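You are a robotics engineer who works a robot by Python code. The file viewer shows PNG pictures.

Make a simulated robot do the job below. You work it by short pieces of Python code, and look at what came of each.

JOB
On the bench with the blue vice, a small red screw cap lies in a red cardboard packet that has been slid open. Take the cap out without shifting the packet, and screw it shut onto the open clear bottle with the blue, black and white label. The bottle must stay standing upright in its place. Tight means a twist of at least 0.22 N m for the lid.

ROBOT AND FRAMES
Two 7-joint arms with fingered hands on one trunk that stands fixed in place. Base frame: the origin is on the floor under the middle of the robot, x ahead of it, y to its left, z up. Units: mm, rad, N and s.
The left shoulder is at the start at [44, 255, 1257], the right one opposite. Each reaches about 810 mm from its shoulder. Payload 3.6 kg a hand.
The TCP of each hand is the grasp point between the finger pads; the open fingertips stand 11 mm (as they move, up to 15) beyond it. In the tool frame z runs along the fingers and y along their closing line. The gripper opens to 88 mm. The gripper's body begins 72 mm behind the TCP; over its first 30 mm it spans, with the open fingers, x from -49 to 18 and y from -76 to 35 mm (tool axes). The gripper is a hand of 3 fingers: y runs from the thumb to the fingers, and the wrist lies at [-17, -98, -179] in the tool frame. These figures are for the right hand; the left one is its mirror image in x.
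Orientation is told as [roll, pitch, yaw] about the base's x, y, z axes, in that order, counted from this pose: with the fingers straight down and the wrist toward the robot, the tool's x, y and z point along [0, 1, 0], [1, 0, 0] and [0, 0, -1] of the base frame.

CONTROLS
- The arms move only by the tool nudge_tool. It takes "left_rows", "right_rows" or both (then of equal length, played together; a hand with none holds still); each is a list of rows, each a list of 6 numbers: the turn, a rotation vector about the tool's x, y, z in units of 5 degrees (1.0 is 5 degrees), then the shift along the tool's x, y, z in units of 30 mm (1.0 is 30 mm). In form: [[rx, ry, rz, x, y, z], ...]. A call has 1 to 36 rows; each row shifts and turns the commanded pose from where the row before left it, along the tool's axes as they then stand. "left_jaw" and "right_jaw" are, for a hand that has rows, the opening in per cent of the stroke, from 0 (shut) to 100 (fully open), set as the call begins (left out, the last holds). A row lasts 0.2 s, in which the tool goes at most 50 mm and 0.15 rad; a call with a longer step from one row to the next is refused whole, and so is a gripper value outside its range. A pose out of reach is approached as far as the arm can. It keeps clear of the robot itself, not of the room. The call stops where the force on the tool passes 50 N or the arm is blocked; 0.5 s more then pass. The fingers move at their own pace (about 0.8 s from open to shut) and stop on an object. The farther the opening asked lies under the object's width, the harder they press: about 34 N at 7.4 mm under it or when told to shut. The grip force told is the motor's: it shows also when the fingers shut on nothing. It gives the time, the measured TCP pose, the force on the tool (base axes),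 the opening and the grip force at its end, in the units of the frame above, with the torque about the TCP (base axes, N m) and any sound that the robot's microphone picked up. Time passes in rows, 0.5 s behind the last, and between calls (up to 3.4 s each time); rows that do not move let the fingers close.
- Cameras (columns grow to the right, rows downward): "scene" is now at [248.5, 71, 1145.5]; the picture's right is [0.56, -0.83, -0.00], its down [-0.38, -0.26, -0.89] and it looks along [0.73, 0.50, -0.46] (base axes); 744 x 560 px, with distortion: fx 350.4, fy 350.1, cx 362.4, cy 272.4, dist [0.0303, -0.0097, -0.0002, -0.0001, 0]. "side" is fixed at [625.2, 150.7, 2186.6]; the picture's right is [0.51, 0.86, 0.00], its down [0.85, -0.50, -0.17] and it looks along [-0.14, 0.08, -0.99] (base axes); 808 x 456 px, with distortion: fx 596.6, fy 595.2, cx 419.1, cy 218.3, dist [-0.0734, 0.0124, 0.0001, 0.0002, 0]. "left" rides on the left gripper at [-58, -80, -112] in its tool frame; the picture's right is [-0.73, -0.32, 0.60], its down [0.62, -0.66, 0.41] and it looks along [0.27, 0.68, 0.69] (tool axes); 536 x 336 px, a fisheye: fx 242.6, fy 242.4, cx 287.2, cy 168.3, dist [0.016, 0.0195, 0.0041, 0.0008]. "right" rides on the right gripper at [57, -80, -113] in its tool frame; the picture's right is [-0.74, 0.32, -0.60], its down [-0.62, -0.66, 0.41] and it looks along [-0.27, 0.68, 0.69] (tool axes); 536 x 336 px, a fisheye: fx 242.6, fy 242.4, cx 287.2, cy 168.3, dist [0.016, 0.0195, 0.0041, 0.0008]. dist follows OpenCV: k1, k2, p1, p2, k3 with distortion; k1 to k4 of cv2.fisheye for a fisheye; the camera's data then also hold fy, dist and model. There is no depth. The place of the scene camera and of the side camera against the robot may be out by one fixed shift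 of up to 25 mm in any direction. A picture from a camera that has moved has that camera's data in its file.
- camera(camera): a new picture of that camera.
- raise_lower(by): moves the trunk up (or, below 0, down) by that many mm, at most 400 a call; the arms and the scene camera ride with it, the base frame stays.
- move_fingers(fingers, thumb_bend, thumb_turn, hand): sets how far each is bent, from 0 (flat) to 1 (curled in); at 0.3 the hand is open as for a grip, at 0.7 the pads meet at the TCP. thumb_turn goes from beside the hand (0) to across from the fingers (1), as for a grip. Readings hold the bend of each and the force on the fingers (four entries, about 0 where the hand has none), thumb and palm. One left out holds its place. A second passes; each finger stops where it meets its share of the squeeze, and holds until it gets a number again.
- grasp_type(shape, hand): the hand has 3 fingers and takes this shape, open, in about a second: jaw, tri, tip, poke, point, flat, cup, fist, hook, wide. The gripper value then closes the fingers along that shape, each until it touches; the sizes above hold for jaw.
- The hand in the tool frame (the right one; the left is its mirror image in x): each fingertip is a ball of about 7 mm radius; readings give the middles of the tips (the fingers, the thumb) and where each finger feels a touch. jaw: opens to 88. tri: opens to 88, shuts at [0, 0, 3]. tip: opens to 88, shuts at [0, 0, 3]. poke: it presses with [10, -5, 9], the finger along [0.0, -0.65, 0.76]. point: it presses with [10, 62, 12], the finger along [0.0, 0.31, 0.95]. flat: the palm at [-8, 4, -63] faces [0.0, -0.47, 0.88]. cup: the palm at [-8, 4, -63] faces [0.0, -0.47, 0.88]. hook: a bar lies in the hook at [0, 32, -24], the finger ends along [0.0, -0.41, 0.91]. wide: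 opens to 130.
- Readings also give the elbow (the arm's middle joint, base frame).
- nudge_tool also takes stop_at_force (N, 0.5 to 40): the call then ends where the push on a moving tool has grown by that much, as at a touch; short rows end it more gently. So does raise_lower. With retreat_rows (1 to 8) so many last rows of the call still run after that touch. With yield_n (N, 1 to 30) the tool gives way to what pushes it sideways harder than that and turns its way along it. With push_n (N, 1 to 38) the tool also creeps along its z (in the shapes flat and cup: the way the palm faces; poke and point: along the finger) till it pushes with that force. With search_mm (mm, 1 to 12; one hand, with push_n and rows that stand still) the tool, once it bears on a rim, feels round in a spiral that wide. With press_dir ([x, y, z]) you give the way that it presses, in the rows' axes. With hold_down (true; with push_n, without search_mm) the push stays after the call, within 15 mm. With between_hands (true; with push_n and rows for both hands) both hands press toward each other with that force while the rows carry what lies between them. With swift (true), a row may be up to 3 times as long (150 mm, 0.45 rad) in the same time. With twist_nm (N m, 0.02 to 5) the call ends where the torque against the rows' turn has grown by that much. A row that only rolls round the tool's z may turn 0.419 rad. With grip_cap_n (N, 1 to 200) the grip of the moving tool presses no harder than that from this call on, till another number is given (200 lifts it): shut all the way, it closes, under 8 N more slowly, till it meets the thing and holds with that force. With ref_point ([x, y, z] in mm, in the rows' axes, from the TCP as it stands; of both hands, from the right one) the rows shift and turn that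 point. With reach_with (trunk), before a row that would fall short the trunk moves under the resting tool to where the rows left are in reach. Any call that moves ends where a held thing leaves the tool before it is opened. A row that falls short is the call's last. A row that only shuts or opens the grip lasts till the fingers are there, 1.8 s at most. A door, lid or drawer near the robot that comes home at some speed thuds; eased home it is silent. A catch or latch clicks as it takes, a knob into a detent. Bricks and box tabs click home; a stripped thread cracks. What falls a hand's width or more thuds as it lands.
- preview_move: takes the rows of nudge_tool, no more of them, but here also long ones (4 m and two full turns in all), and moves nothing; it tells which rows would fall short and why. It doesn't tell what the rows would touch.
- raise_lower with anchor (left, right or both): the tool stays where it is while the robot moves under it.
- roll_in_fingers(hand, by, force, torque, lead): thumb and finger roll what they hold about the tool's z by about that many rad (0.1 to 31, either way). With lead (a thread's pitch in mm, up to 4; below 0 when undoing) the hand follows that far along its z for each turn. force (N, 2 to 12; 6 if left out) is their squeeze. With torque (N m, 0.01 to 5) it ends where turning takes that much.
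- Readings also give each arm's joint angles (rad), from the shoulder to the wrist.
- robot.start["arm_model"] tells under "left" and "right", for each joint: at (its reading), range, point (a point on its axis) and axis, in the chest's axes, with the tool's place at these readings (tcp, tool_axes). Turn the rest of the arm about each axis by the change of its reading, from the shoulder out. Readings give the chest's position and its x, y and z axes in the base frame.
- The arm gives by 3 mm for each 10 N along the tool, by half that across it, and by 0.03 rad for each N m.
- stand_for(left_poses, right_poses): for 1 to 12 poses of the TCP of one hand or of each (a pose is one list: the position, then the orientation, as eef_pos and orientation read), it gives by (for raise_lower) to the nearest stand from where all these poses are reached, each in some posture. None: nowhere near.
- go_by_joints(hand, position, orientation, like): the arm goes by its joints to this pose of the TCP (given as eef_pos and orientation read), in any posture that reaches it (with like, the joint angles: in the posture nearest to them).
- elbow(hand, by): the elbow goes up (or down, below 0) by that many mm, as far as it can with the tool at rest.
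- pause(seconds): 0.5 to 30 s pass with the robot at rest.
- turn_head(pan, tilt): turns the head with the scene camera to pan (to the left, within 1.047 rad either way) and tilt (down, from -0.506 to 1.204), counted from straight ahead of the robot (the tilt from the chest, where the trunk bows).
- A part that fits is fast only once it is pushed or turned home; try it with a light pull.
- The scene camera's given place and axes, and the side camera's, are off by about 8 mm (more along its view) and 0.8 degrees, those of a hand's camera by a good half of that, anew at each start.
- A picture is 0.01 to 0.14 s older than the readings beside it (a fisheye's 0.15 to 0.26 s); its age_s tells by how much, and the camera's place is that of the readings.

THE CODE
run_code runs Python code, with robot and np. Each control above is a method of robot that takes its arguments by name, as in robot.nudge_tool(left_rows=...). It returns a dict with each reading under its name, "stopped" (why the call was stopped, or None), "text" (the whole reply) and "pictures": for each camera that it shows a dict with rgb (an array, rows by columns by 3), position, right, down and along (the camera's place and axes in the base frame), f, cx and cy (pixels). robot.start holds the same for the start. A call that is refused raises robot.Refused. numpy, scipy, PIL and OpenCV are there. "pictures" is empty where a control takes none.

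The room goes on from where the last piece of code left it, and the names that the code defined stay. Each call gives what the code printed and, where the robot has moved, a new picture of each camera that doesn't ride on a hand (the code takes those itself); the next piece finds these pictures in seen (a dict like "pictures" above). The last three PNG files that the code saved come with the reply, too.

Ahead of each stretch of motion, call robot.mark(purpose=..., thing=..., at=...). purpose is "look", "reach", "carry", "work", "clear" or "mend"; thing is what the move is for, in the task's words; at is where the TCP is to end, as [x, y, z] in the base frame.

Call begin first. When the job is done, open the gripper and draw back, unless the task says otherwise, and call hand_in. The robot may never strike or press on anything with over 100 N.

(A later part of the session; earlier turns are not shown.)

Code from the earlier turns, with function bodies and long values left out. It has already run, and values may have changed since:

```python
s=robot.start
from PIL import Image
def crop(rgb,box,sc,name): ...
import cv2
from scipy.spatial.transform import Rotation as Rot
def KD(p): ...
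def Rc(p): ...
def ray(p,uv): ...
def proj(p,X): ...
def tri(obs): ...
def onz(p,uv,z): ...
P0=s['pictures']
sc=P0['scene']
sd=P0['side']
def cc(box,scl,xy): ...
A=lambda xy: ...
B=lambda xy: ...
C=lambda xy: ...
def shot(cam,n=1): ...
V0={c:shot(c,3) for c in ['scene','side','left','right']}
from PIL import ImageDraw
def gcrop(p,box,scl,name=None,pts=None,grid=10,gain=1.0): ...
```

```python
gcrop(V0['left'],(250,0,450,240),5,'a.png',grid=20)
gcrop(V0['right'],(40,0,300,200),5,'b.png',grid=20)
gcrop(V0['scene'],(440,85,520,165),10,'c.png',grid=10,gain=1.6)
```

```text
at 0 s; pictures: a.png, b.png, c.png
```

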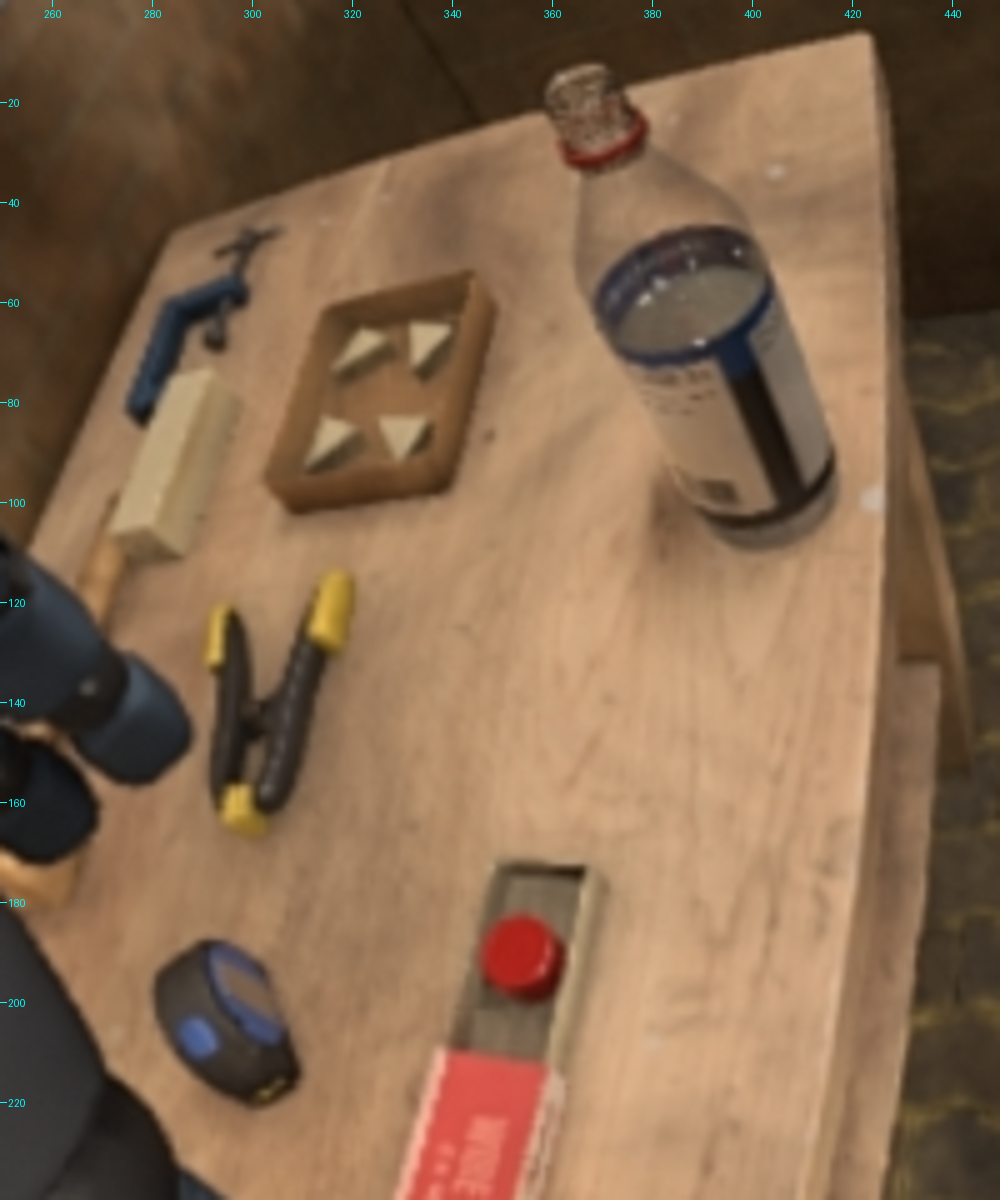

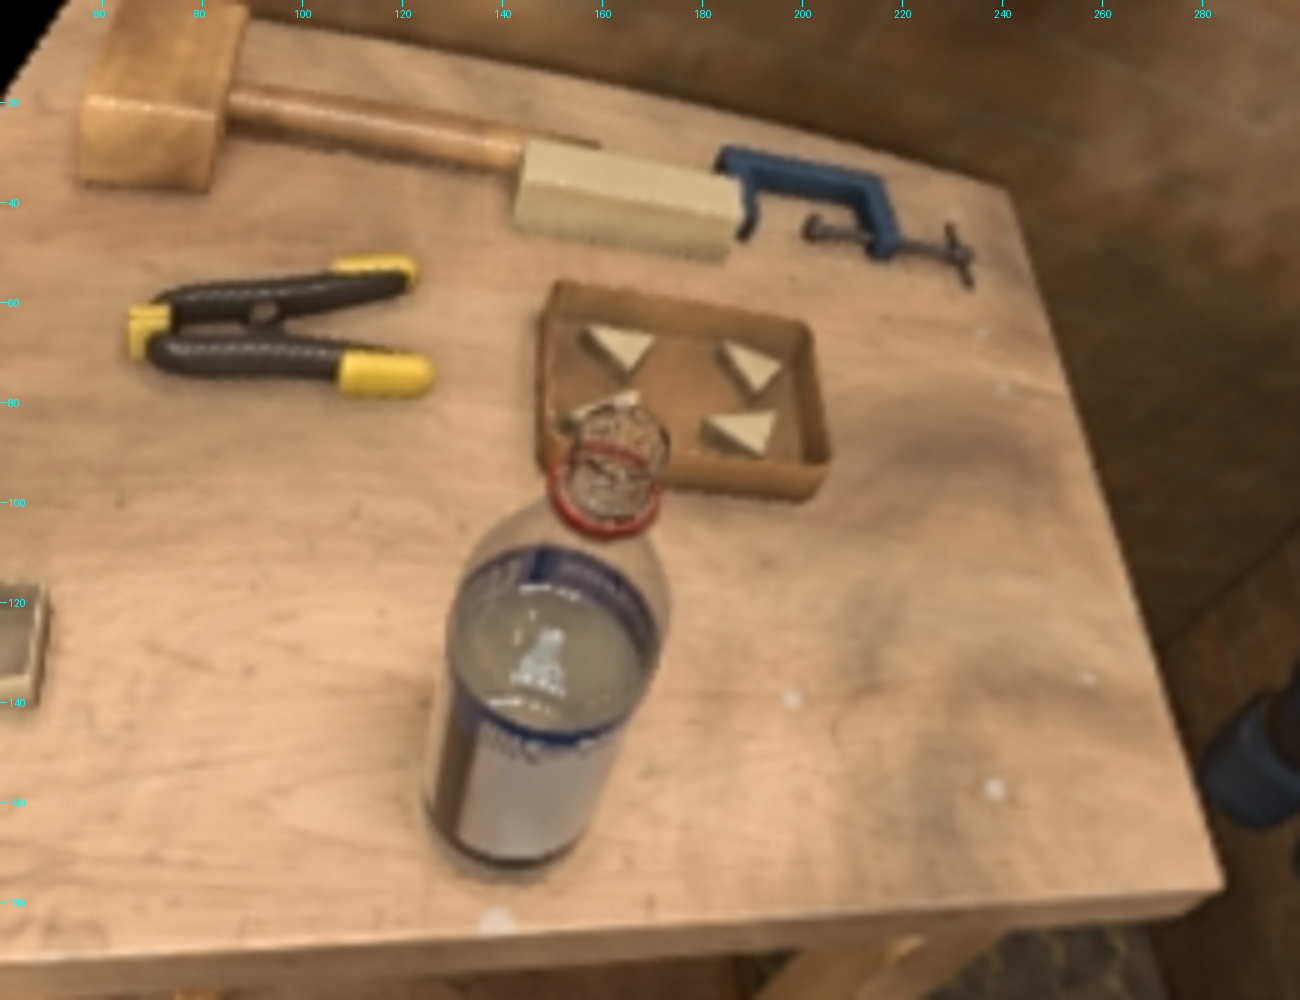

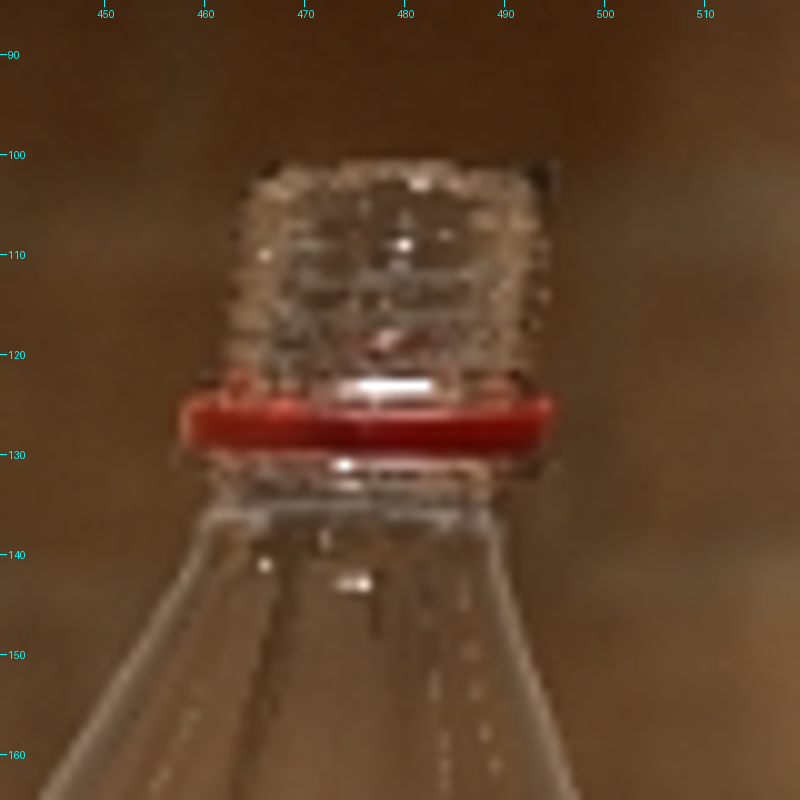

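```python
from scipy.optimize import least_squares
OBS=[]  # (view, name, uv, sigma)
VIEWS={}
def addview(key,cam,p): VIEWS[key]=(cam,p)
def add(key,box,scl,d,sig=0.5):
    for n,xy in d.items(): OBS.append((key,n,cc(box,scl,xy),sig))
for c in V0: addview(c+'0',c,V0[c])
add('scene0',(40,170),4,dict(s1=(126,689),tn=(968,497),tf=(970,432),sn=(669,521),sf=(697,441),sn2=(204,557),sf2=(277,471),cap=(833,461),piv=(1156,256),sm=(731,643),btn=(673,243)))
add('scene0',(380,170),4,dict(s2=(329,690),s3=(601,458),s4=(977,503),s5=(1008,395),dk=(474,364),s6=(638,213),s7=(570,185)))
add('scene0',(440,85),10,dict(ring=(367,416)))
add('side0',(370,110),4,dict(s1=(495,83),s2=(173,778),s3=(301,1124),s4=(153,1303),dk=(544,1020),sm=(416,343),piv=(801,710),btn=(772,329),cap=(511,403),tn=(451,472),tf=(535,492),sn=(488,314),sf=(579,335),sn2=(539,103),sf2=(628,125),ring=(277,807)))
add('left0',(310,160),8,dict(s1=(376,1000),sm=(565,390),cap=(346,245),tn=(463,104),tf=(312,100),sn=(397,426),sf=(219,395)))
add('left0',(340,0),8,dict(s2=(678,800),s4=(521,273),s5=(357,189),dk=(62,697),ring=(245,222)))
add('left0',(250,0),5,dict(piv=(255,720),btn=(197,1039),s6=(386,195),s7=(323,221)))
add('right0',(0,50),6,dict(cap=(160,449),tn=(280,513),tf=(295,400),sn=(12,523),sf=(40,385),s2=(836,806),s3=(1190,538),piv=(556,74),ring=(966,289),sm=(80,650)))
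add('right0',(40,0),5,dict(s4=(995,789),s5=(1088,679),s6=(1003,388),s7=(982,333)))
CAMS=['scene','side','left','right']
PLANE=['s1','s2','s3','s4','s5','s6','s7','dk','sm']
def corr(p,e):
    q=dict(p); R=Rc(p); q['position']=np.array(p['position'],float)+R.T@e[:3]
    R2=Rot.from_rotvec(e[3:]).as_matrix()@R
    q['right'],q['down'],q['along']=R2; return q
EXTRA=[]
def BA(verbose=True):
    global ERR,PTS,ZT,COV,NAMES
    names=sorted(set(o[1] for o in OBS)); NAMES=names
    X0=[tri([(VIEWS[k][1],uv) for k,n,uv,sg in OBS if n==nm])[0] for nm in names]
    x0=np.r_[np.zeros(24+3),890,np.ravel(X0)]
    def res(x):
        E={c:x[6*i:6*i+6] for i,c in enumerate(CAMS)}; sh=x[24:27]; zt=x[27]; X=dict(zip(names,x[28:].reshape(-1,3)))
        r=[]
        Q={}
        for k,(c,p) in VIEWS.items():
            Q[k]=corr(p,E[c])
            if c in('scene','side'): Q[k]['position']=Q[k]['position']+sh
        for k,n,uv,sg in OBS: r+=list((proj(Q[k],X[n])[0]-uv)/sg)
        for c in CAMS:
            f=1 if c in('scene','side') else .55
            r+=list(E[c][:3]/(np.array([4.5,4.5,7])*f))+list(E[c][3:]/(0.008*f))
        r+=list(sh/10)
        for n in PLANE: r.append((X[n][2]-zt)/.3)
        for f in EXTRA: r+=list(f(X,zt,Q))
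        return np.array(r)
    o=least_squares(res,x0,loss='soft_l1',f_scale=2,x_scale='jac'); x=o.x
    ERR={c:x[6*i:6*i+6] for i,c in enumerate(CAMS)}; ERR['sh']=x[24:27]; ZT=x[27]; PTS=dict(zip(names,x[28:].reshape(-1,3)))
    COV=np.linalg.inv(o.jac.T@o.jac); sd_=np.sqrt(np.diag(COV))[28:].reshape(-1,3)
    if verbose:
        print('cost',o.cost,'n',len(o.fun),'zt',ZT,np.sqrt(COV[27,27]))
        for c in ERR: print(c,ERR[c][:3],np.degrees(ERR[c][3:]))
        for n,s_ in zip(names,sd_): print(n,PTS[n].round(1),s_.round(1))
        r=res(x)
        for i,(k,n,uv,sg) in enumerate(OBS):
            if np.hypot(*r[2*i:2*i+2])>2.2: print('  big',k,n,r[2*i:2*i+2]*sg)
def fix(cam,p):
    q=corr(p,ERR[cam])
    if cam in('scene','side'): q['position']=q['position']+ERR['sh']
    return q
BA()
```

```text
cost 238.35215192725443 n 166 zt 888.3004759222096 4.4063237020848876
scene [-0.723 -0.356  8.176] [-0.787  0.053  0.434]
side [-1.281 -1.615  2.85 ] [-0.68  -0.052  0.017]
left [-0.155  1.222 -1.064] [ 0.604  0.165 -0.033]
right [ 1.847 -0.192  1.613] [ 0.266 -0.641 -0.089]
sh [ -1.414  10.952 -10.566] []
btn [536.9 563.8 950.7] [3.5 3.5 4.2]
cap [497.1 431.4 915.7] [3.2 2.8 4.3]
dk [786.2 275.5 888.2] [4.8 3.  4.4]
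piv [715.5 478.7 909.9] [4.3 3.3 4.6]
ring [ 618.4  204.7 1107. ] [3.3 2.3 3.2]
s1 [332.8 526.4 888.3] [2.9 3.3 4.4]
s2 [577.2 173.6 888.3] [3.4 2.5 4.4]
s3 [766.5 140.9 888.3] [4.5 2.8 4.4]
s4 [805.7  28.7 888.3] [4.8 3.3 4.4]
s5 [915.7  21.  888.3] [5.9 3.6 4.4]
s6 [1078.3  185.4  888.3] [7.5 3.5 4.4]
s7 [1112.8  228.   888.3] [7.8 3.6 4.4]
sf [483.2 482.6 914. ] [3.2 3.1 4.4]
sf2 [395.6 570.2 914. ] [3.1 3.6 4.4]
sm [438.4 409.3 888.4] [3.  2.7 4.4]
sn [447.8 446.3 912.5] [3.  2.9 4.3]
sn2 [361.3 534.  913.1] [3.  3.5 4.4]
tf [543.9 418.3 910.1] [3.4 2.8 4.4]
tn [512.  385.8 910.4] [3.2 2.7 4.3]
  big scene0 dk [-50.472  -2.468]
  big side0 dk [-0.92   0.872]
  big left0 piv [-0.381 -1.537]
at 0 s; pictures: none, as the robot has not moved
```

```python
OBS[:]=[o for o in OBS if not(o[0]=='scene0' and o[1]=='dk')]
BA()
F0={c:fix(c,V0[c]) for c in V0}
ax=PTS['sn2']-PTS['sn']; ax[2]=0; ax/=np.linalg.norm(ax); print('packet axis',ax,np.degrees(np.arctan2(ax[1],ax[0])))
ac=np.array([ax[1],-ax[0],0])
for n in ['tn','tf','sn','sf','sn2','sf2']: d=PTS[n]-PTS['cap']; print(n,round(d@ax,1),round(d@ac,1),round(d[2],1))
def circ(c,r,n=40): t=np.linspace(0,2*np.pi,n,endpoint=False); return np.array(c)+np.c_[r*np.cos(t),r*np.sin(t),0*t]
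c=PTS['cap']; g=PTS['ring']
gcrop(F0['scene'],(200,265,295,320),12,'a.png',pts=proj(F0['scene'],np.r_[circ(c,15.5),circ(c-[0,0,15],15.5)]))
def bz(z): return [g[0],g[1],z]
pp=np.r_[circ(g,16.5),circ(bz(g[2]+21),13),circ(bz(ZT+10),36),circ(bz(ZT+140),36),circ(bz(ZT+70),36)]
gcrop(F0['scene'],(400,80,540,350),4,'b.png',pts=proj(F0['scene'],pp),gain=1.4)
gcrop(F0['right'],(110,70,190,190),8,'c.png',pts=proj(F0['right'],pp))
```

```text
cost 28.44527485787681 n 164 zt 887.7473184081175 4.415685118984428
scene [-0.672 -0.428  8.127] [-0.663  0.005  0.454]
side [-1.31  -1.705  2.943] [-0.654 -0.051  0.051]
left [-0.088  1.332 -0.958] [ 0.621  0.125 -0.015]
right [ 1.965 -0.266  1.585] [ 0.323 -0.664 -0.057]
sh [ -1.643  10.892 -10.224] []
btn [537.  563.9 949.7] [3.5 3.5 4.2]
cap [497.2 431.3 914.8] [3.2 2.8 4.3]
dk [786.1 278.  887.8] [4.7 2.9 4.4]
piv [715.8 478.7 908.7] [4.3 3.3 4.6]
ring [ 618.5  204.4 1106.6] [3.4 2.3 3.2]
s1 [332.6 526.2 887.7] [2.9 3.3 4.4]
s2 [577.3 173.1 887.7] [3.4 2.5 4.4]
s3 [766.7 140.3 887.7] [4.5 2.9 4.4]
s4 [806.   28.  887.7] [4.8 3.3 4.4]
s5 [915.9  20.1 887.8] [5.9 3.6 4.4]
s6 [1078.1  184.6  887.8] [7.4 3.6 4.4]
s7 [1112.4  227.2  887.7] [7.8 3.7 4.4]
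sf [483.2 482.5 913.1] [3.2 3.1 4.4]
sf2 [395.5 570.1 913.2] [3.1 3.6 4.4]
sm [438.3 409.  887.8] [3.  2.7 4.4]
sn [447.7 446.2 911.7] [3.  2.9 4.3]
sn2 [361.1 533.8 912.4] [3.  3.5 4.4]
tf [543.9 418.2 909.2] [3.4 2.8 4.4]
tn [512.1 385.6 909.6] [3.2 2.7 4.3]
  big left0 piv [-0.356 -1.504]
packet axis [-0.703  0.711  0.   ] 134.67468759623856
tn -43.0 -21.5 -5.2
tf -42.2 24.0 -5.7
sn 45.3 -24.7 -3.1
sf 46.3 26.0 -1.7
sn2 168.6 -24.7 -2.4
sf2 170.2 25.3 -1.7
at 0 s; pictures: a.png, b.png, c.png
```

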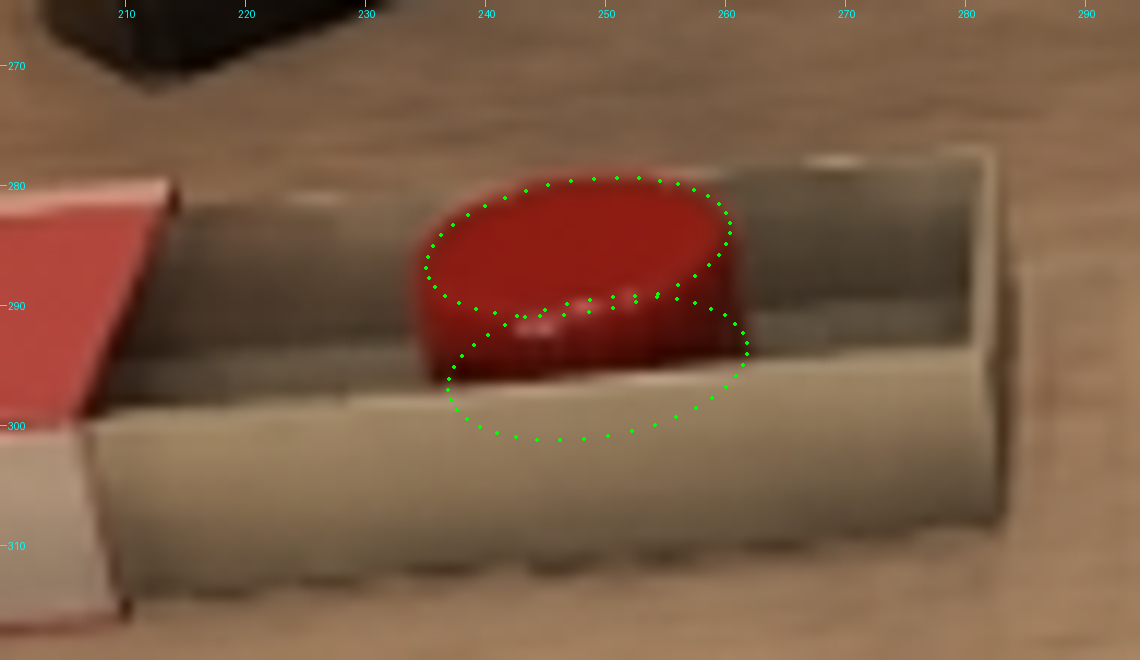

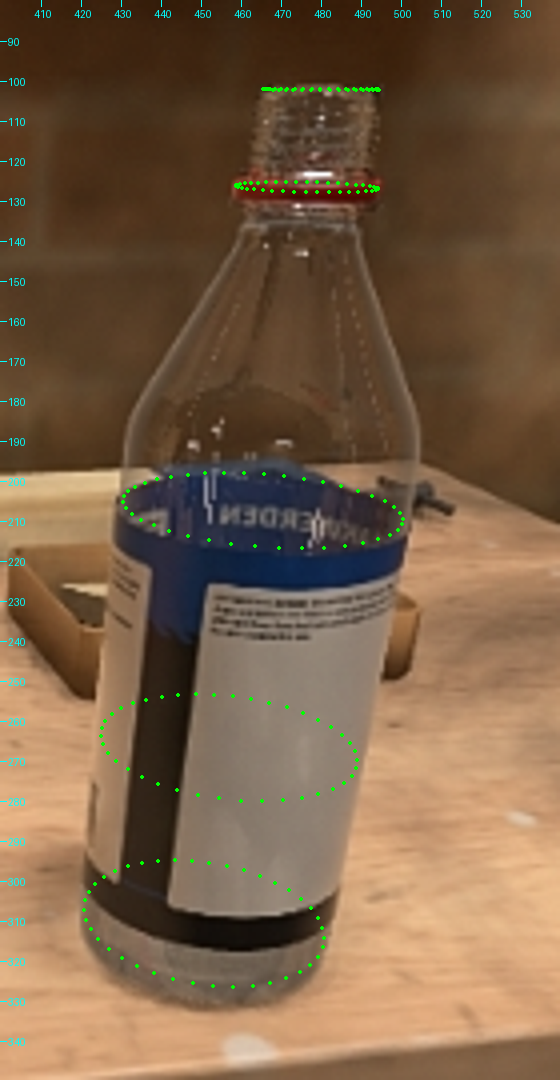

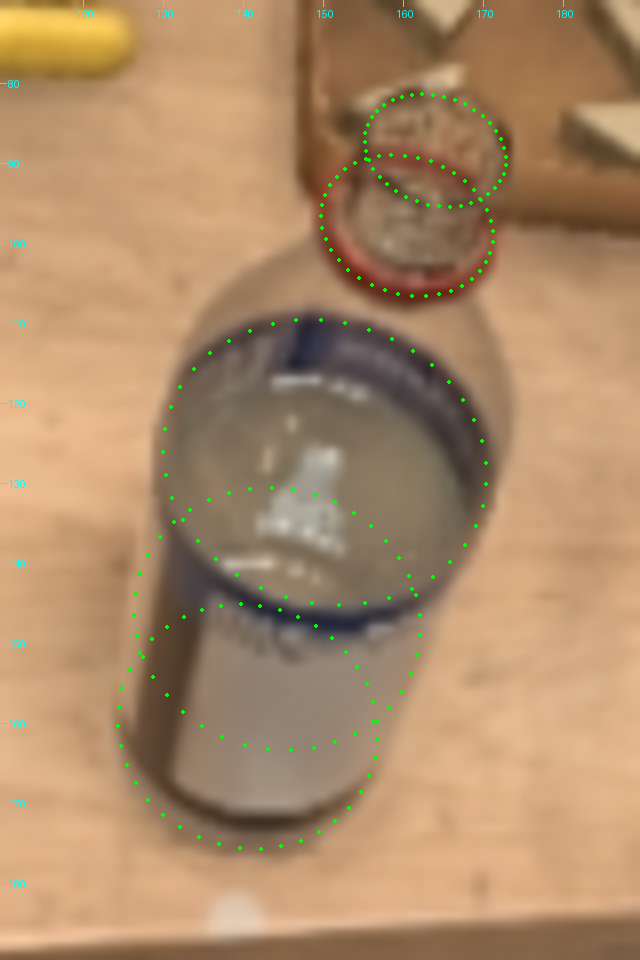

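```python
R0=np.array([[0,1,0],[1,0,0],[0,0,-1.]]).T
def o2R(o): return Rot.from_euler('xyz',o).as_matrix()@R0
def R2o(R): return Rot.from_matrix(R@R0.T).as_euler('xyz')
def down(yaw): return o2R([0,0,np.radians(yaw)])
def sideR(az,tilt=0):
    a=np.radians(az);t=np.radians(tilt)
    z=np.array([np.cos(a)*np.cos(t),np.sin(a)*np.cos(t),-np.sin(t)]); y=np.array([np.sin(a),-np.cos(a),0]); return np.c_[np.cross(y,z),y,z]
def pose(p,R): return [float(v) for v in list(p)+list(R2o(R))]
g=PTS['ring']; c=PTS['cap']
def sf(**k):
    try: r=robot.stand_for(**k); return r['text']
    except robot.Refused as e: return 'REF '+str(e)
print(sf(left_poses=[pose([c[0],c[1],910],down(-45))]))
for y in [90,60,30,0,-45,-90,-120,-150,-180]:
    print(y,sf(left_poses=[pose([g[0],g[1],1128],down(y))]))
for az in [45,60,75,90]:
  for t in [0,15]:
    print(az,t,sf(right_poses=[pose([g[0],g[1],990],sideR(az,t))]))
```

```text
by: -100.0
90 by: -100.0
60 by: 0.0
30 by: 0.0
0 by: 0.0
-45 by: -100.0
-90 by: None
-120 by: None
-150 by: None
-180 by: None
45 0 by: -300.0
45 15 by: -300.0
60 0 by: -300.0
60 15 by: -300.0
75 0 by: -300.0
75 15 by: -300.0
90 0 by: -300.0
90 15 by: -300.0
at 0 s; pictures: scene, side
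```

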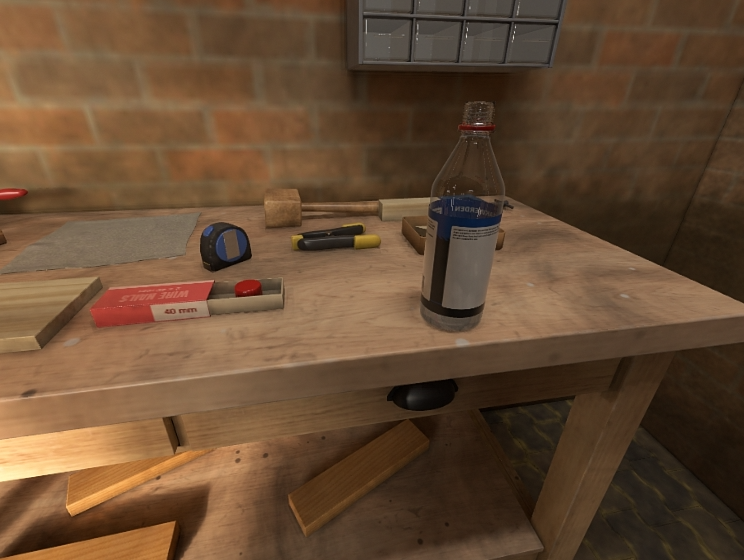

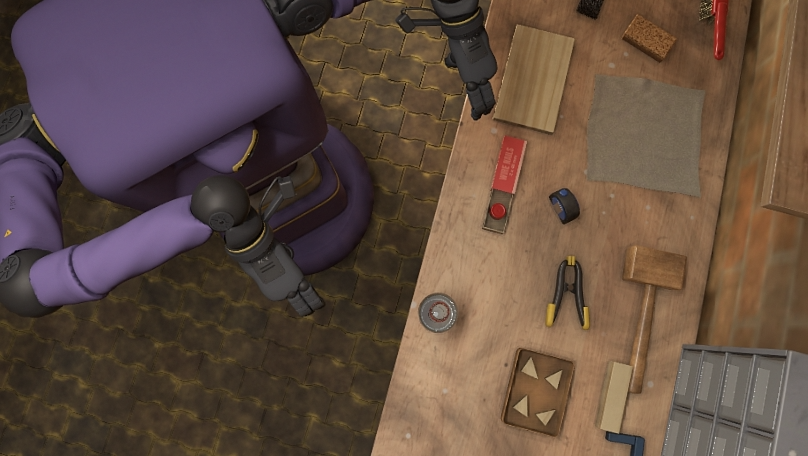

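```python
AM=s['arm_model']
def FK(h,q,chp,chR):
    m=AM[h]; R=np.eye(3); t=np.zeros(3); pts=[]
    for i in range(7):
        a=np.array(m['axis'][i]);a=a/np.linalg.norm(a); p=np.array(m['point'][i])
        pts.append(R@p+t)
        Ri=Rot.from_rotvec(a*(q[i]-m['at'][i])).as_matrix()
        t=t+R@(p-Ri@p); R=R@Ri
    P=R@np.array(m['tcp'])+t; Rt=R@np.array(m['tool_axes']).T
    return chp+chR@P, chR@Rt, np.array([chp+chR@x for x in pts])
chp=np.array(s['chest position']); chR=np.array(s['chest axes']).T
for h in ['left','right']:
    P,R,pts=FK(h,s[h+'_joint angles'],chp,chR); print(P,R2o(R)); print(pts); print(np.linalg.norm(pts[1]-pts[3]),np.linalg.norm(pts[3]-pts[5]), R.T@(pts[5]-P))
def IK(h,P,R,q0,chp,chR,w=0.5):
    rg=np.array(AM[h]['range']); q0=np.clip(q0,rg[:,0]+.031,rg[:,1]-.031)
    def f(q):
        p,r,_=FK(h,q,chp,chR); return np.r_[p-P,200*Rot.from_matrix(r@R.T).as_rotvec(),w*(q-q0)]
    o=least_squares(f,q0,bounds=(rg[:,0]+.03,rg[:,1]-.03)); return o.x,np.linalg.norm(o.fun[:6])
for dz in [0,-100,-200,-300]:
    print('dz',dz)
    cp=chp+[0,0,dz]
    q,e=IK('left',np.array([c[0],c[1],910]),down(-45),np.array(s['left_joint angles']),cp,chR); print(' pick',q,round(e,1))
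    for y in [90,60,30,0,-30,-45,-60,-75]:
        q,e=IK('left',np.array([g[0],g[1],1128]),down(y),np.array(s['left_joint angles']),cp,chR); print(' L',y,q,round(e,1))
    for az,t in [(45,0),(60,0),(75,0),(60,20),(60,35)]:
        q,e=IK('right',np.array([g[0],g[1],1010]),sideR(az,t),np.array(s['right_joint angles']),cp,chR); print(' R',az,t,q,round(e,1))
```

```text
[ 323.015  421.98  1240.559] [ 0.    -0.001 -0.   ]
[[  44.029  185.7   1258.437]
 [  44.029  253.8   1258.342]
 [  47.287  344.55  1235.883]
 [  74.083  561.078 1204.982]
 [ 131.403  538.611 1279.406]
 [ 225.091  438.667 1419.428]
 [ 258.247  438.693 1375.53 ]]
313.3213482021384 289.4391202946898 [  16.739  -97.826 -178.918]
[ 470.29    34.933 1279.451] [-0.001 -0.001  0.   ]
[[  44.089 -187.401 1258.354]
 [  44.083 -255.501 1258.35 ]
 [ 126.836 -265.938 1300.839]
 [ 321.588 -261.482 1403.682]
 [ 355.326 -174.729 1430.13 ]
 [ 372.286   18.332 1458.339]
 [ 405.361   18.236 1414.463]]
313.3153225760716 289.5746544540363 [ -16.678  -97.826 -178.962]
dz 0
 pick [ 0.442  0.737 -0.041  1.367  1.21  -1.357 -0.897] 0.0
 L 90 [ 1.749  0.107 -1.648  0.761  1.149 -1.977  2.097] 0.0
 L 60 [ 1.534  0.301 -1.218  1.199  0.69  -1.977  1.672] 0.0
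 L 30 [ 1.19   0.249 -0.631  1.433  0.236 -1.909  0.934] 0.0
 L 0 [ 1.134  0.33  -0.529  1.494  0.486 -1.711  0.474] 0.0
 L -30 [ 1.144  0.352 -0.44   1.377  0.793 -1.609 -0.07 ] 0.0
 L -45 [ 1.18   0.333 -0.403  1.254  0.927 -1.624 -0.368] 0.0
 L -60 [ 1.239  0.295 -0.369  1.086  1.022 -1.68  -0.674] 0.0
 L -75 [ 1.329  0.239 -0.34   0.863  1.062 -1.762 -0.991] 0.0
 R 45 0 [ 1.566 -0.371 -2.273  1.002 -2.832  1.044  0.527] 66.2
 R 60 0 [ 1.617 -0.371 -2.342  0.986 -2.832  0.837  0.551] 67.4
 R 75 0 [ 1.001 -0.331 -1.254  0.486 -1.784 -0.34  -2.073] 0.0
 R 60 20 [ 1.544 -0.371 -2.262  0.876 -2.832  0.744  0.224] 15.4
 R 60 35 [ 1.361 -0.343 -1.777  0.768 -2.832  0.815 -0.487] 0.0
dz -100
 pick [ 0.561  0.823 -0.024  1.507  1.264 -1.536 -0.724] 0.0
 L 90 [ 1.978 -0.021 -1.916  0.505  1.427 -1.977  1.899] 0.0
 L 60 [ 1.829  0.271 -1.395  1.064  0.951 -1.977  1.626] 0.0
 L 30 [ 1.494  0.291 -0.778  1.316  0.483 -1.977  0.984] 0.0
 L 0 [ 1.378  0.297 -0.531  1.379  0.561 -1.842  0.451] 0.0
 L -30 [ 1.385  0.314 -0.437  1.256  0.834 -1.748 -0.061] 0.0
 L -45 [ 1.419  0.293 -0.395  1.124  0.946 -1.757 -0.346] 0.0
 L -60 [ 1.481  0.252 -0.355  0.937  1.02  -1.8   -0.648] 0.0
 L -75 [ 1.588  0.188 -0.31   0.66   1.025 -1.86  -0.985] 0.0
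 R 45 0 [ 1.711 -0.371 -2.195  1.071 -2.832  1.122  0.504] 35.5
 R 60 0 [ 1.808 -0.371 -2.326  1.099 -2.832  0.902  0.635] 37.1
 R 75 0 [ 0.814 -0.371 -0.558  0.944 -2.832  0.179 -1.739] 8.6
 R 60 20 [ 1.665 -0.272 -2.022  1.049 -2.832  0.846  0.049] 0.0
 R 60 35 [ 1.522 -0.271 -1.623  0.962 -2.693  0.974 -0.643] 0.0
dz -200
 pick [ 0.792  0.859 -0.043  1.529  1.305 -1.735 -0.6  ] 0.0
 L 90 [-1.037  2.536  1.571  1.447  1.356 -1.915  2.196] 118.2
 L 60 [-1.034  2.536  1.571  1.471  1.25  -1.755  1.738] 82.8
 L 30 [-1.03   2.536  1.571  1.431  1.274 -1.557  1.277] 48.4
 L 0 [-1.031  2.536  1.57   1.32   1.449 -1.36   0.736] 24.0
 L -30 [ 1.671  0.236 -0.428  0.981  0.823 -1.825 -0.122] 0.0
 L -45 [ 1.721  0.208 -0.375  0.809  0.904 -1.826 -0.414] 0.0
 L -60 [ 1.837  0.147 -0.3    0.495  0.906 -1.832 -0.768] 0.0
 L -75 [ 1.962  0.109 -0.281  0.195  0.925 -1.822 -1.105] 12.0
 R 45 0 [ 1.818 -0.371 -2.061  1.059 -2.832  1.161  0.399] 9.8
 R 60 0 [ 1.994 -0.371 -2.327  1.147 -2.832  0.885  0.722] 8.4
 R 75 0 [ 0.944 -0.371 -0.53   1.089 -2.832  0.424 -1.662] 16.4
 R 60 20 [ 1.604 -0.189 -1.538  1.124 -2.832  0.976 -0.437] 0.0
 R 60 35 [ 1.722 -0.266 -1.554  0.977 -2.48   1.044 -0.762] 0.0
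dz -300
 pick [ 1.117  0.83  -0.102  1.436  1.296 -1.943 -0.526] 0.0
 L 90 [-0.881  2.536  1.571  1.384  1.382 -1.913  2.092] 146.2
 L 60 [-0.876  2.536  1.571  1.393  1.304 -1.74   1.635] 110.4
 L 30 [-0.873  2.536  1.571  1.344  1.354 -1.544  1.181] 77.2
 L 0 [-0.878  2.536  1.571  1.238  1.538 -1.364  0.663] 55.1
 L -30 [-0.899  2.536  1.57   1.103  1.834 -1.271  0.071] 51.4
 L -45 [-0.914  2.536  1.57   1.041  1.992 -1.273 -0.226] 57.3
 L -60 [-0.93   2.536  1.57   0.991  2.136 -1.305 -0.506] 67.5
 L -75 [-0.944  2.536  1.571  0.954  2.255 -1.361 -0.764] 81.3
 R 45 0 [ 1.88  -0.348 -1.801  1.007 -2.832  1.168  0.145] 0.0
 R 60 0 [ 2.003 -0.229 -1.981  1.151 -2.832  0.859  0.357] 0.0
 R 75 0 [ 1.56  -0.094 -1.272  1.124 -2.832  0.564 -0.562] 13.2
 R 60 20 [ 1.767 -0.215 -1.41   1.057 -2.637  1.015 -0.621] 0.0
 R 60 35 [ 1.934 -0.316 -1.513  0.823 -2.226  1.054 -0.929] 0.0
at 0 s; pictures: none, as the robot has not moved
```

```python
from scipy.spatial.transform import Slerp
def rows_from(poses):
    out=[]
    for (p0,Ra),(p1,Rb) in zip(poses[:-1],poses[1:]):
        out.append([float(v) for v in np.r_[Rot.from_matrix(Ra.T@Rb).as_rotvec()/np.radians(5), Ra.T@(np.array(p1)-np.array(p0))/30]])
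    return out
def lin(p0,Ra,p1,Rb,n,ease=False):
    sl=Slerp([0,1],Rot.from_matrix([Ra,Rb])); t=np.linspace(0,1,n+1)
    if ease: t=(1-np.cos(np.pi*t))/2
    return [(np.array(p0,float)+(np.array(p1,float)-np.array(p0,float))*u,sl(u).as_matrix()) for u in t]
def cur(r,h): return np.array(r[h+'_eef_pos'],float),o2R(r[h+'_orientation'])
def pv(**k):
    try: return robot.preview_move(**k)['text']
    except robot.Refused as e: return 'REF '+str(e)
L0=cur(s,'left'); Rr0=cur(s,'right')
path=lin(*L0,[c[0],c[1],1000],down(-45),6)+lin([c[0],c[1],1000],down(-45),[c[0],c[1],910],down(-45),3)[1:]
print(pv(left_rows=rows_from(path)))
path=lin(*L0,[g[0],g[1],1128],down(0),6)+lin([g[0],g[1],1128],down(0),[g[0],g[1],1128],down(-90),9)[1:]
print(pv(left_rows=rows_from(path)))
path=lin(*L0,[g[0],g[1],1128],down(0),6)+lin([g[0],g[1],1128],down(0),[g[0],g[1],1128],down(100),10)[1:]
print(pv(left_rows=rows_from(path)))
for az,t,z in [(60,35,1000),(60,20,1000),(75,20,1000),(75,30,1000),(45,30,1000),(90,20,1000),(75,10,1000)]:
    R=sideR(az,t); P=np.array([g[0],g[1],z])
    path=lin(*Rr0,P-100*R[:,2],R,10)+lin(P-100*R[:,2],R,P,R,4)[1:]
    print(az,t,z,pv(right_rows=rows_from(path)))
    print('   ',sf(right_poses=[pose(P,R)]), sf(right_poses=[pose(P,R)],left_poses=[pose([g[0],g[1],1128],down(y)) for y in (30,-45)]))
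```

```text
every row is in reach
left fingertips at the last pose, as now bent (base frame): [[525.0, 385.0, 909.0], [539.0, 399.0, 910.0], [460.0, 465.0, 911.0]]
left hand would fall short: row 12, 13, 14, 15 (row 12: joint 1, 2 at its end (1 is at the shoulder); short by 2.0 mm and 0.087 rad; another posture of the arm reaches the last pose; with reach_with the robot looks for a place from which the rows are in reach)
left fingertips at the last pose, as now bent (base frame): [[607.0, 150.0, 1127.0], [627.0, 150.0, 1127.0], [617.0, 252.0, 1129.0]]
left hand would fall short: row 8, 9, 10, 11, 12, 13, 14, 15, 16 (row 8: joint 1, 2 at its end (1 is at the shoulder); short by 2.0 mm and 0.192 rad; another posture of the arm reaches the last pose; with reach_with the robot looks for a place from which the rows are in reach)
left fingertips at the last pose, as now bent (base frame): [[618.0, 253.0, 1127.0], [598.0, 250.0, 1127.0], [626.0, 151.0, 1129.0]]
60 35 1000 every row is in reach
right fingertips at the last pose, as now bent (base frame): [[668.0, 185.0, 1008.0], [662.0, 175.0, 992.0], [576.0, 229.0, 1001.0]]
    by: -300.0 by: -200.0
60 20 1000 right hand would fall short: row 10 (row 10: joint 3, 5 at its end (1 is at the shoulder); short by 10.0 mm and 0.052 rad; another posture of the arm reaches the last pose; with reach_with the robot looks for a place from which the rows are in reach)
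right fingertips at the last pose, as now bent (base frame): [[666.0, 183.0, 1010.0], [663.0, 177.0, 991.0], [575.0, 230.0, 1001.0]]
    by: -300.0 by: -200.0
75 20 1000 right hand would fall short: row 9, 10, 11, 12, 13, 14 (row 9: joint 5 at its end (1 is at the shoulder); short by 16.0 mm and 0.07 rad; another posture of the arm reaches the last pose; with reach_with the robot looks for a place from which the rows are in reach)
right fingertips at the last pose, as now bent (base frame): [[670.0, 196.0, 1010.0], [668.0, 190.0, 991.0], [570.0, 218.0, 1001.0]]
    by: -300.0 by: -200.0
75 30 1000 right hand would fall short: row 10, 11, 12 (row 10: joint 5 at its end (1 is at the shoulder); short by 7.0 mm and 0.035 rad; another posture of the arm reaches the last pose; with reach_with the robot looks for a place from which the rows are in reach)
right fingertips at the last pose, as now bent (base frame): [[670.0, 198.0, 1009.0], [668.0, 188.0, 991.0], [570.0, 218.0, 1001.0]]
    by: -300.0 by: -200.0
45 30 1000 right hand would fall short: row 14 (row 14: joint 2, 5 at its end (1 is at the shoulder); short by 19.0 mm and 0.0 rad; the last pose is in reach with the trunk moved by -100.0 mm; with reach_with the robot looks for a place from which the rows are in reach)
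right fingertips at the last pose, as now bent (base frame): [[660.0, 173.0, 1008.0], [653.0, 166.0, 991.0], [584.0, 240.0, 1001.0]]
    by: -300.0 by: -200.0
90 20 1000 every row is in reach
right fingertips at the last pose, as now bent (base frame): [[670.0, 209.0, 1010.0], [670.0, 203.0, 991.0], [568.0, 204.0, 1001.0]]
    by: -300.0 by: -200.0
75 10 1000 right hand would fall short: row 8, 9, 10, 11, 12, 13, 14 (row 8: joint 5 at its end (1 is at the shoulder); short by 15.0 mm and 0.07 rad; another posture of the arm reaches the last pose; with reach_with the robot looks for a place from which the rows are in reach)
right fingertips at the last pose, as now bent (base frame): [[670.0, 195.0, 1011.0], [669.0, 191.0, 991.0], [570.0, 218.0, 1001.0]]
    by: -200.0 by: -200.0
at 0 s; pictures: scene, side
```

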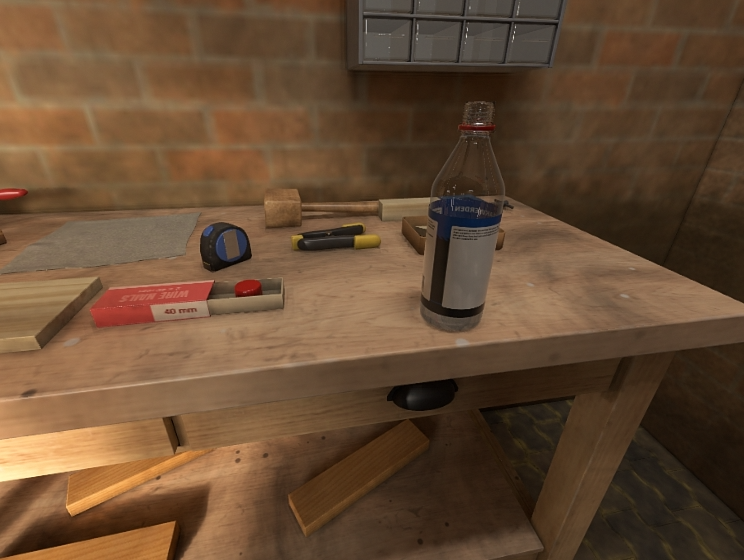

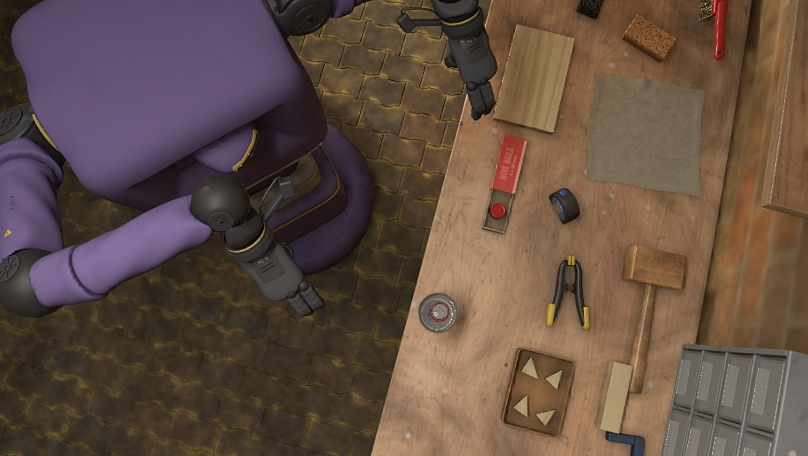

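```python
import time
def rodr(a,t):
    K=np.array([[0,-a[2],a[1]],[a[2],0,-a[0]],[-a[1],a[0],0]]); return np.eye(3)+np.sin(t)*K+(1-np.cos(t))*K@K
AX={h:[np.array(a)/np.linalg.norm(a) for a in AM[h]['axis']] for h in AM}; PT={h:np.array(AM[h]['point']) for h in AM}
def FKJ(h,q,chp,chR):
    m=AM[h]; R=chR.copy(); t=chp.copy(); pts=[];axs=[]
    for i in range(7):
        p=PT[h][i]; pts.append(R@p+t); axs.append(R@AX[h][i])
        Ri=rodr(AX[h][i],q[i]-m['at'][i]); t=t+R@(p-Ri@p); R=R@Ri
    P=R@np.array(m['tcp'])+t; Rt=R@np.array(m['tool_axes']).T
    pts=np.array(pts);axs=np.array(axs)
    return P,Rt,pts,np.r_[np.cross(axs,P-pts).T,200*axs.T]
def sols(h,P,R,cp,n=30,seed=0):
    rg=np.array(AM[h]['range']); rng=np.random.default_rng(seed); out=[]
    for k in range(n):
        q=rng.uniform(rg[:,0],rg[:,1]); q[0]=rng.uniform(.3,2.3); q[1]=rng.uniform(-.3,1)
        for it in range(60):
            p,r,pts,J=FKJ(h,q,cp,chR); E=R@r.T; e=np.r_[P-p,200*Rot.from_matrix(E).as_rotvec()]
            Jp=J.T@np.linalg.inv(J@J.T+25*np.eye(6))
            lo=q-rg[:,0];hi=rg[:,1]-q; gr=np.exp(-lo/.25)-np.exp(-hi/.25)
            dq=Jp@e+(np.eye(7)-Jp@J)@gr*(.25 if it<50 else 0); dq*=min(1,.4/np.abs(dq).max()); q=np.clip(q+dq,rg[:,0],rg[:,1])
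        if np.linalg.norm(e)<1: out.append((min((q-rg[:,0]).min(),(rg[:,1]-q).min()),q,pts[3]))
    out.sort(key=lambda x:-x[0]); res=[]
    for o in out:
        if all(np.abs(o[1]-r[1]).max()>1 for r in res): res.append(o)
    return res
t0=time.time()
for dz in [0,-100,-200]:
  for az,t in [(45,20),(60,0),(60,15),(60,30),(75,0),(75,15),(75,30),(90,0),(90,15)]:
    print(dz,az,t)
    for m,q,el in sols('right',np.array([g[0],g[1],1000]),sideR(az,t),chp+[0,0,dz],n=12)[:3]: print('     ',round(m,2),q.round(2),el.round(0))
print(time.time()-t0)
```

```text
0 45 20
0 60 0
0 60 15
      0.06 [ 0.95 -0.34 -1.18  0.72  2.46  0.6  -0.25] [ 273. -125. 1088.]
      0.01 [ 0.87 -0.39 -0.95  0.72 -0.82 -0.53  2.76] [ 257. -116. 1076.]
0 60 30
      0.06 [ 1.08 -0.34 -1.29  0.76 -0.17 -0.77  2.48] [ 291. -125. 1116.]
      0.01 [ 1.47 -0.39 -2.15  0.76 -2.76  0.73 -0.09] [ 316. -113. 1196.]
0 75 0
      0.02 [ 1.05 -0.38 -1.46  0.35  1.4   0.41  1.25] [ 278. -113. 1106.]
      0.02 [ 1.02 -0.38 -1.34  0.35 -1.87 -0.39 -1.88] [ 276. -113. 1104.]
0 75 15
      0.18 [ 1.13 -0.23 -1.51  0.72  2.58  0.34  0.02] [ 305. -157. 1115.]
      0.1 [ 0.91 -0.3  -0.95  0.72 -0.42 -0.22  2.38] [ 274. -141. 1079.]
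0 75 30
      0.17 [ 1.15 -0.23 -1.37  0.79  0.12 -0.49  2.24] [ 309. -155. 1124.]
0 90 0
0 90 15
      0.11 [ 1.21 -0.29 -1.68  0.41  0.63  0.21  2.13] [ 307. -137. 1137.]
      0.1 [ 1.25 -0.3  -1.87  0.41 -2.18 -0.24 -1.15] [ 310. -136. 1143.]
      0.07 [ 1.05 -0.33 -0.93  0.41  2.2  -0.23 -0.22] [ 294. -131. 1115.]
-100 45 20
-100 60 0
      0.14 [ 1.05 -0.26 -1.26  0.93  2.42  0.7   0.01] [ 295. -149. 1004.]
      0.02 [ 0.83 -0.39 -0.81  0.93 -0.98 -0.5   2.84] [ 253. -119.  969.]
-100 60 15
      0.14 [ 1.06 -0.26 -1.13  1.03 -0.34 -0.8   2.56] [ 298. -148. 1008.]
      0.08 [ 0.96 -0.32 -0.95  1.03  2.71  0.75 -0.75] [ 279. -134.  991.]
-100 60 30
      0.14 [ 1.29 -0.26 -1.34  1.    0.11 -0.98  2.4 ] [ 323. -147. 1065.]
      0.11 [ 1.67 -0.29 -1.96  0.99 -2.61  0.85 -0.27] [ 335. -140. 1157.]
-100 75 0
      0.26 [ 1.2  -0.14 -1.47  0.93  2.42  0.44  0.3 ] [ 321. -182. 1032.]
      0.11 [ 0.88 -0.29 -0.79  0.93 -0.46 -0.2   2.41] [ 271. -145.  972.]
-100 75 15
      0.24 [ 1.12 -0.16 -1.16  1.03 -0.02 -0.51  2.33] [ 314. -180. 1018.]
-100 75 30
      0.25 [ 1.36 -0.15 -1.42  1.02  0.37 -0.69  2.21] [ 337. -179. 1079.]
      0.21 [ 1.58 -0.16 -1.8   1.02 -2.65  0.59 -0.57] [ 346. -177. 1134.]
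-100 90 0
      0.25 [ 1.26 -0.15 -1.53  0.74 -1.93 -0.2  -1.53] [ 328. -181. 1050.]
      0.24 [ 1.17 -0.16 -1.29  0.74  0.58  0.12  2.  ] [ 319. -177. 1030.]
      0.18 [ 1.04 -0.22 -0.94  0.74  2.21 -0.15  0.01] [ 302. -163. 1006.]
-100 90 15
      0.3 [ 1.35 -0.1  -1.53  0.87  0.57 -0.11  2.16] [ 340. -194. 1074.]
      0.28 [ 1.25 -0.12 -1.32  0.87 -2.25  0.19 -1.53] [ 331. -191. 1051.]
      0.27 [ 1.53 -0.13 -1.91  0.87  2.38  0.14  0.76] [ 347. -188. 1116.]
-200 45 20
      0.03 [ 1.41 -0.38 -1.27  0.97 -0.03 -1.25  2.62] [ 319. -115. 1004.]
      0.01 [ 1.83 -0.39 -1.92  0.97 -2.55  1.13 -0.08] [ 319. -112. 1102.]
-200 60 0
      0.13 [ 1.11 -0.27 -1.05  1.12  2.66  0.77 -0.41] [ 305. -148.  923.]
      0.11 [ 1.06 -0.29 -0.98  1.12 -0.51 -0.75  2.66] [ 298. -142.  914.]
-200 60 15
      0.17 [ 1.3  -0.23 -1.19  1.14 -0.04 -0.96  2.51] [ 329. -159.  972.]
      0.14 [ 1.87 -0.25 -2.02  1.14 -2.72  0.85  0.12] [ 335. -154. 1116.]
      0.0 [ 1.04 -0.4  -0.76  1.14  2.84  0.91 -1.04] [ 287. -115.  918.]
-200 60 30
      0.16 [ 1.55 -0.24 -1.37  1.05  0.39 -1.07  2.38] [ 339. -152. 1038.]
      0.15 [ 1.82 -0.25 -1.8   1.04 -2.43  0.92 -0.47] [ 335. -151. 1108.]
-200 75 0
      0.21 [ 1.1  -0.19 -0.98  1.12 -0.15 -0.46  2.43] [ 313. -173.  920.]
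-200 75 15
      0.29 [ 1.35 -0.12 -1.23  1.14  0.24 -0.66  2.32] [ 341. -192.  983.]
      0.0 [ 1.59 -0.08 -1.6   1.14 -2.86  0.6  -0.4 ] [ 352. -202. 1043.]
-200 75 30
      0.27 [ 1.61 -0.14 -1.47  1.06  0.65 -0.77  2.19] [ 349. -185. 1053.]
      0.26 [ 1.75 -0.14 -1.7   1.06 -2.38  0.67 -0.77] [ 347. -184. 1091.]
-200 90 0
      0.34 [ 1.51 -0.06 -1.63  0.97  2.3   0.16  0.78] [ 351. -207. 1018.]
      0.31 [ 1.32 -0.09 -1.26  0.97  0.5  -0.11  2.19] [ 340. -200.  971.]
      0.28 [ 1.23 -0.12 -1.08  0.97 -2.27  0.17 -1.52] [ 331. -191.  951.]
-200 90 15
      0.35 [ 1.57 -0.06 -1.57  1.    0.84 -0.23  2.1 ] [ 353. -209. 1040.]
      0.34 [ 1.5  -0.06 -1.43  1.   -2.25  0.29 -1.23] [ 352. -208. 1022.]
      0.25 [ 1.89 -0.15 -2.18  1.    2.47  0.17  1.12] [ 343. -184. 1118.]
11.39390254020691
at 0 s; pictures: none, as the robot has not moved
```

```python
robot.mark(purpose="reach",thing="small red screw cap",at=[327,427,1137])
r=robot.raise_lower(by=-100); print(r['text'])
V1={c_:shot(c_,3) for c_ in CAMS}
for c_ in V1: print(c_,V1[c_]['position'],V1[c_]['along'])
def showpred(cam,p,box,scl,name,gain=1.0):
    q=fix(cam,p); im=gcrop(q,box,scl,None,grid=20,gain=gain); d=ImageDraw.Draw(im)
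    for n,X in PTS.items():
        if (X-q['position'])@q['along']<0: continue
        u,v=proj(q,X)[0]; x,y=(u-box[0]+.5)*scl-.5,(v-box[1]+.5)*scl-.5
        d.ellipse([x-1.5,y-1.5,x+1.5,y+1.5],fill=(0,255,0)); d.text((x+8,y+6),n,fill=(0,255,0))
    im.save(name)
showpred('left',V1['left'],(260,0,480,336),4,'a.png')
showpred('right',V1['right'],(0,0,300,200),5,'b.png')
```

```text
t: 1.7
left_eef_pos: [324.1, 424.2, 1138.5]
left_orientation: [-0.002, 0.001, 0.001]
left_ft_force: [-0.3, 1.0, -0.5]
left_torque: [-0.03, 0.01, -0.02]
left_finger_gap: 87.7
left_grip_force: 0.1
left_shape: jaw
left_bend: [0.3, 0.3, 0.97]
left_finger forces: [0.1, 0.0, 0.0, 0.0, 0.1, 0.0]
left_fingertips: [[-10.1, 50.6, 3.3], [10.4, 50.6, 3.3], [-0.3, -51.3, 1.7]]
left_joint angles: [0.372, 1.236, 0.75, 2.33, 1.559, -2.012, 0.571]
left_elbow: [110.3, 556.2, 1078.2]
right_eef_pos: [473.3, 37.4, 1178.4]
right_orientation: [-0.002, 0.0, 0.001]
right_ft_force: [-0.7, 0.0, 0.6]
right_torque: [0.01, -0.02, -0.01]
right_finger_gap: 87.7
right_grip_force: 0.2
right_shape: jaw
right_bend: [0.3, 0.3, 0.97]
right_finger forces: [0.1, 0.1, 0.0, 0.1, 0.0, 0.0]
right_fingertips: [[10.0, 51.6, 2.4], [-9.5, 51.2, 2.4], [-0.6, -50.5, 0.6]]
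right_joint angles: [2.183, 0.12, -1.445, 1.625, -1.731, 1.682, -1.658]
right_elbow: [348.6, -264.0, 1304.0]
trunk travel left (down, up): [-300.0, 457.0]
chest position: [53.7, 1.7, 1158.5]
chest axes: [[0.9912, -0.0002, -0.1322], [0.0, 1.0, -0.0013], [0.1322, 0.0013, 0.9912]]
head pan, tilt: [0.599, 0.471]
scene [ 261.9   70.7 1037.9] [ 0.735  0.501 -0.457]
side [ 625.2  150.7 2186.6] [-0.143  0.084 -0.986]
left [ 245.5  367.6 1251.6] [ 0.675  0.267 -0.688]
right [ 393.2   95.4 1291.4] [ 0.675 -0.27  -0.687]
at 2 s; pictures: scene, side, a.png, b.png
```

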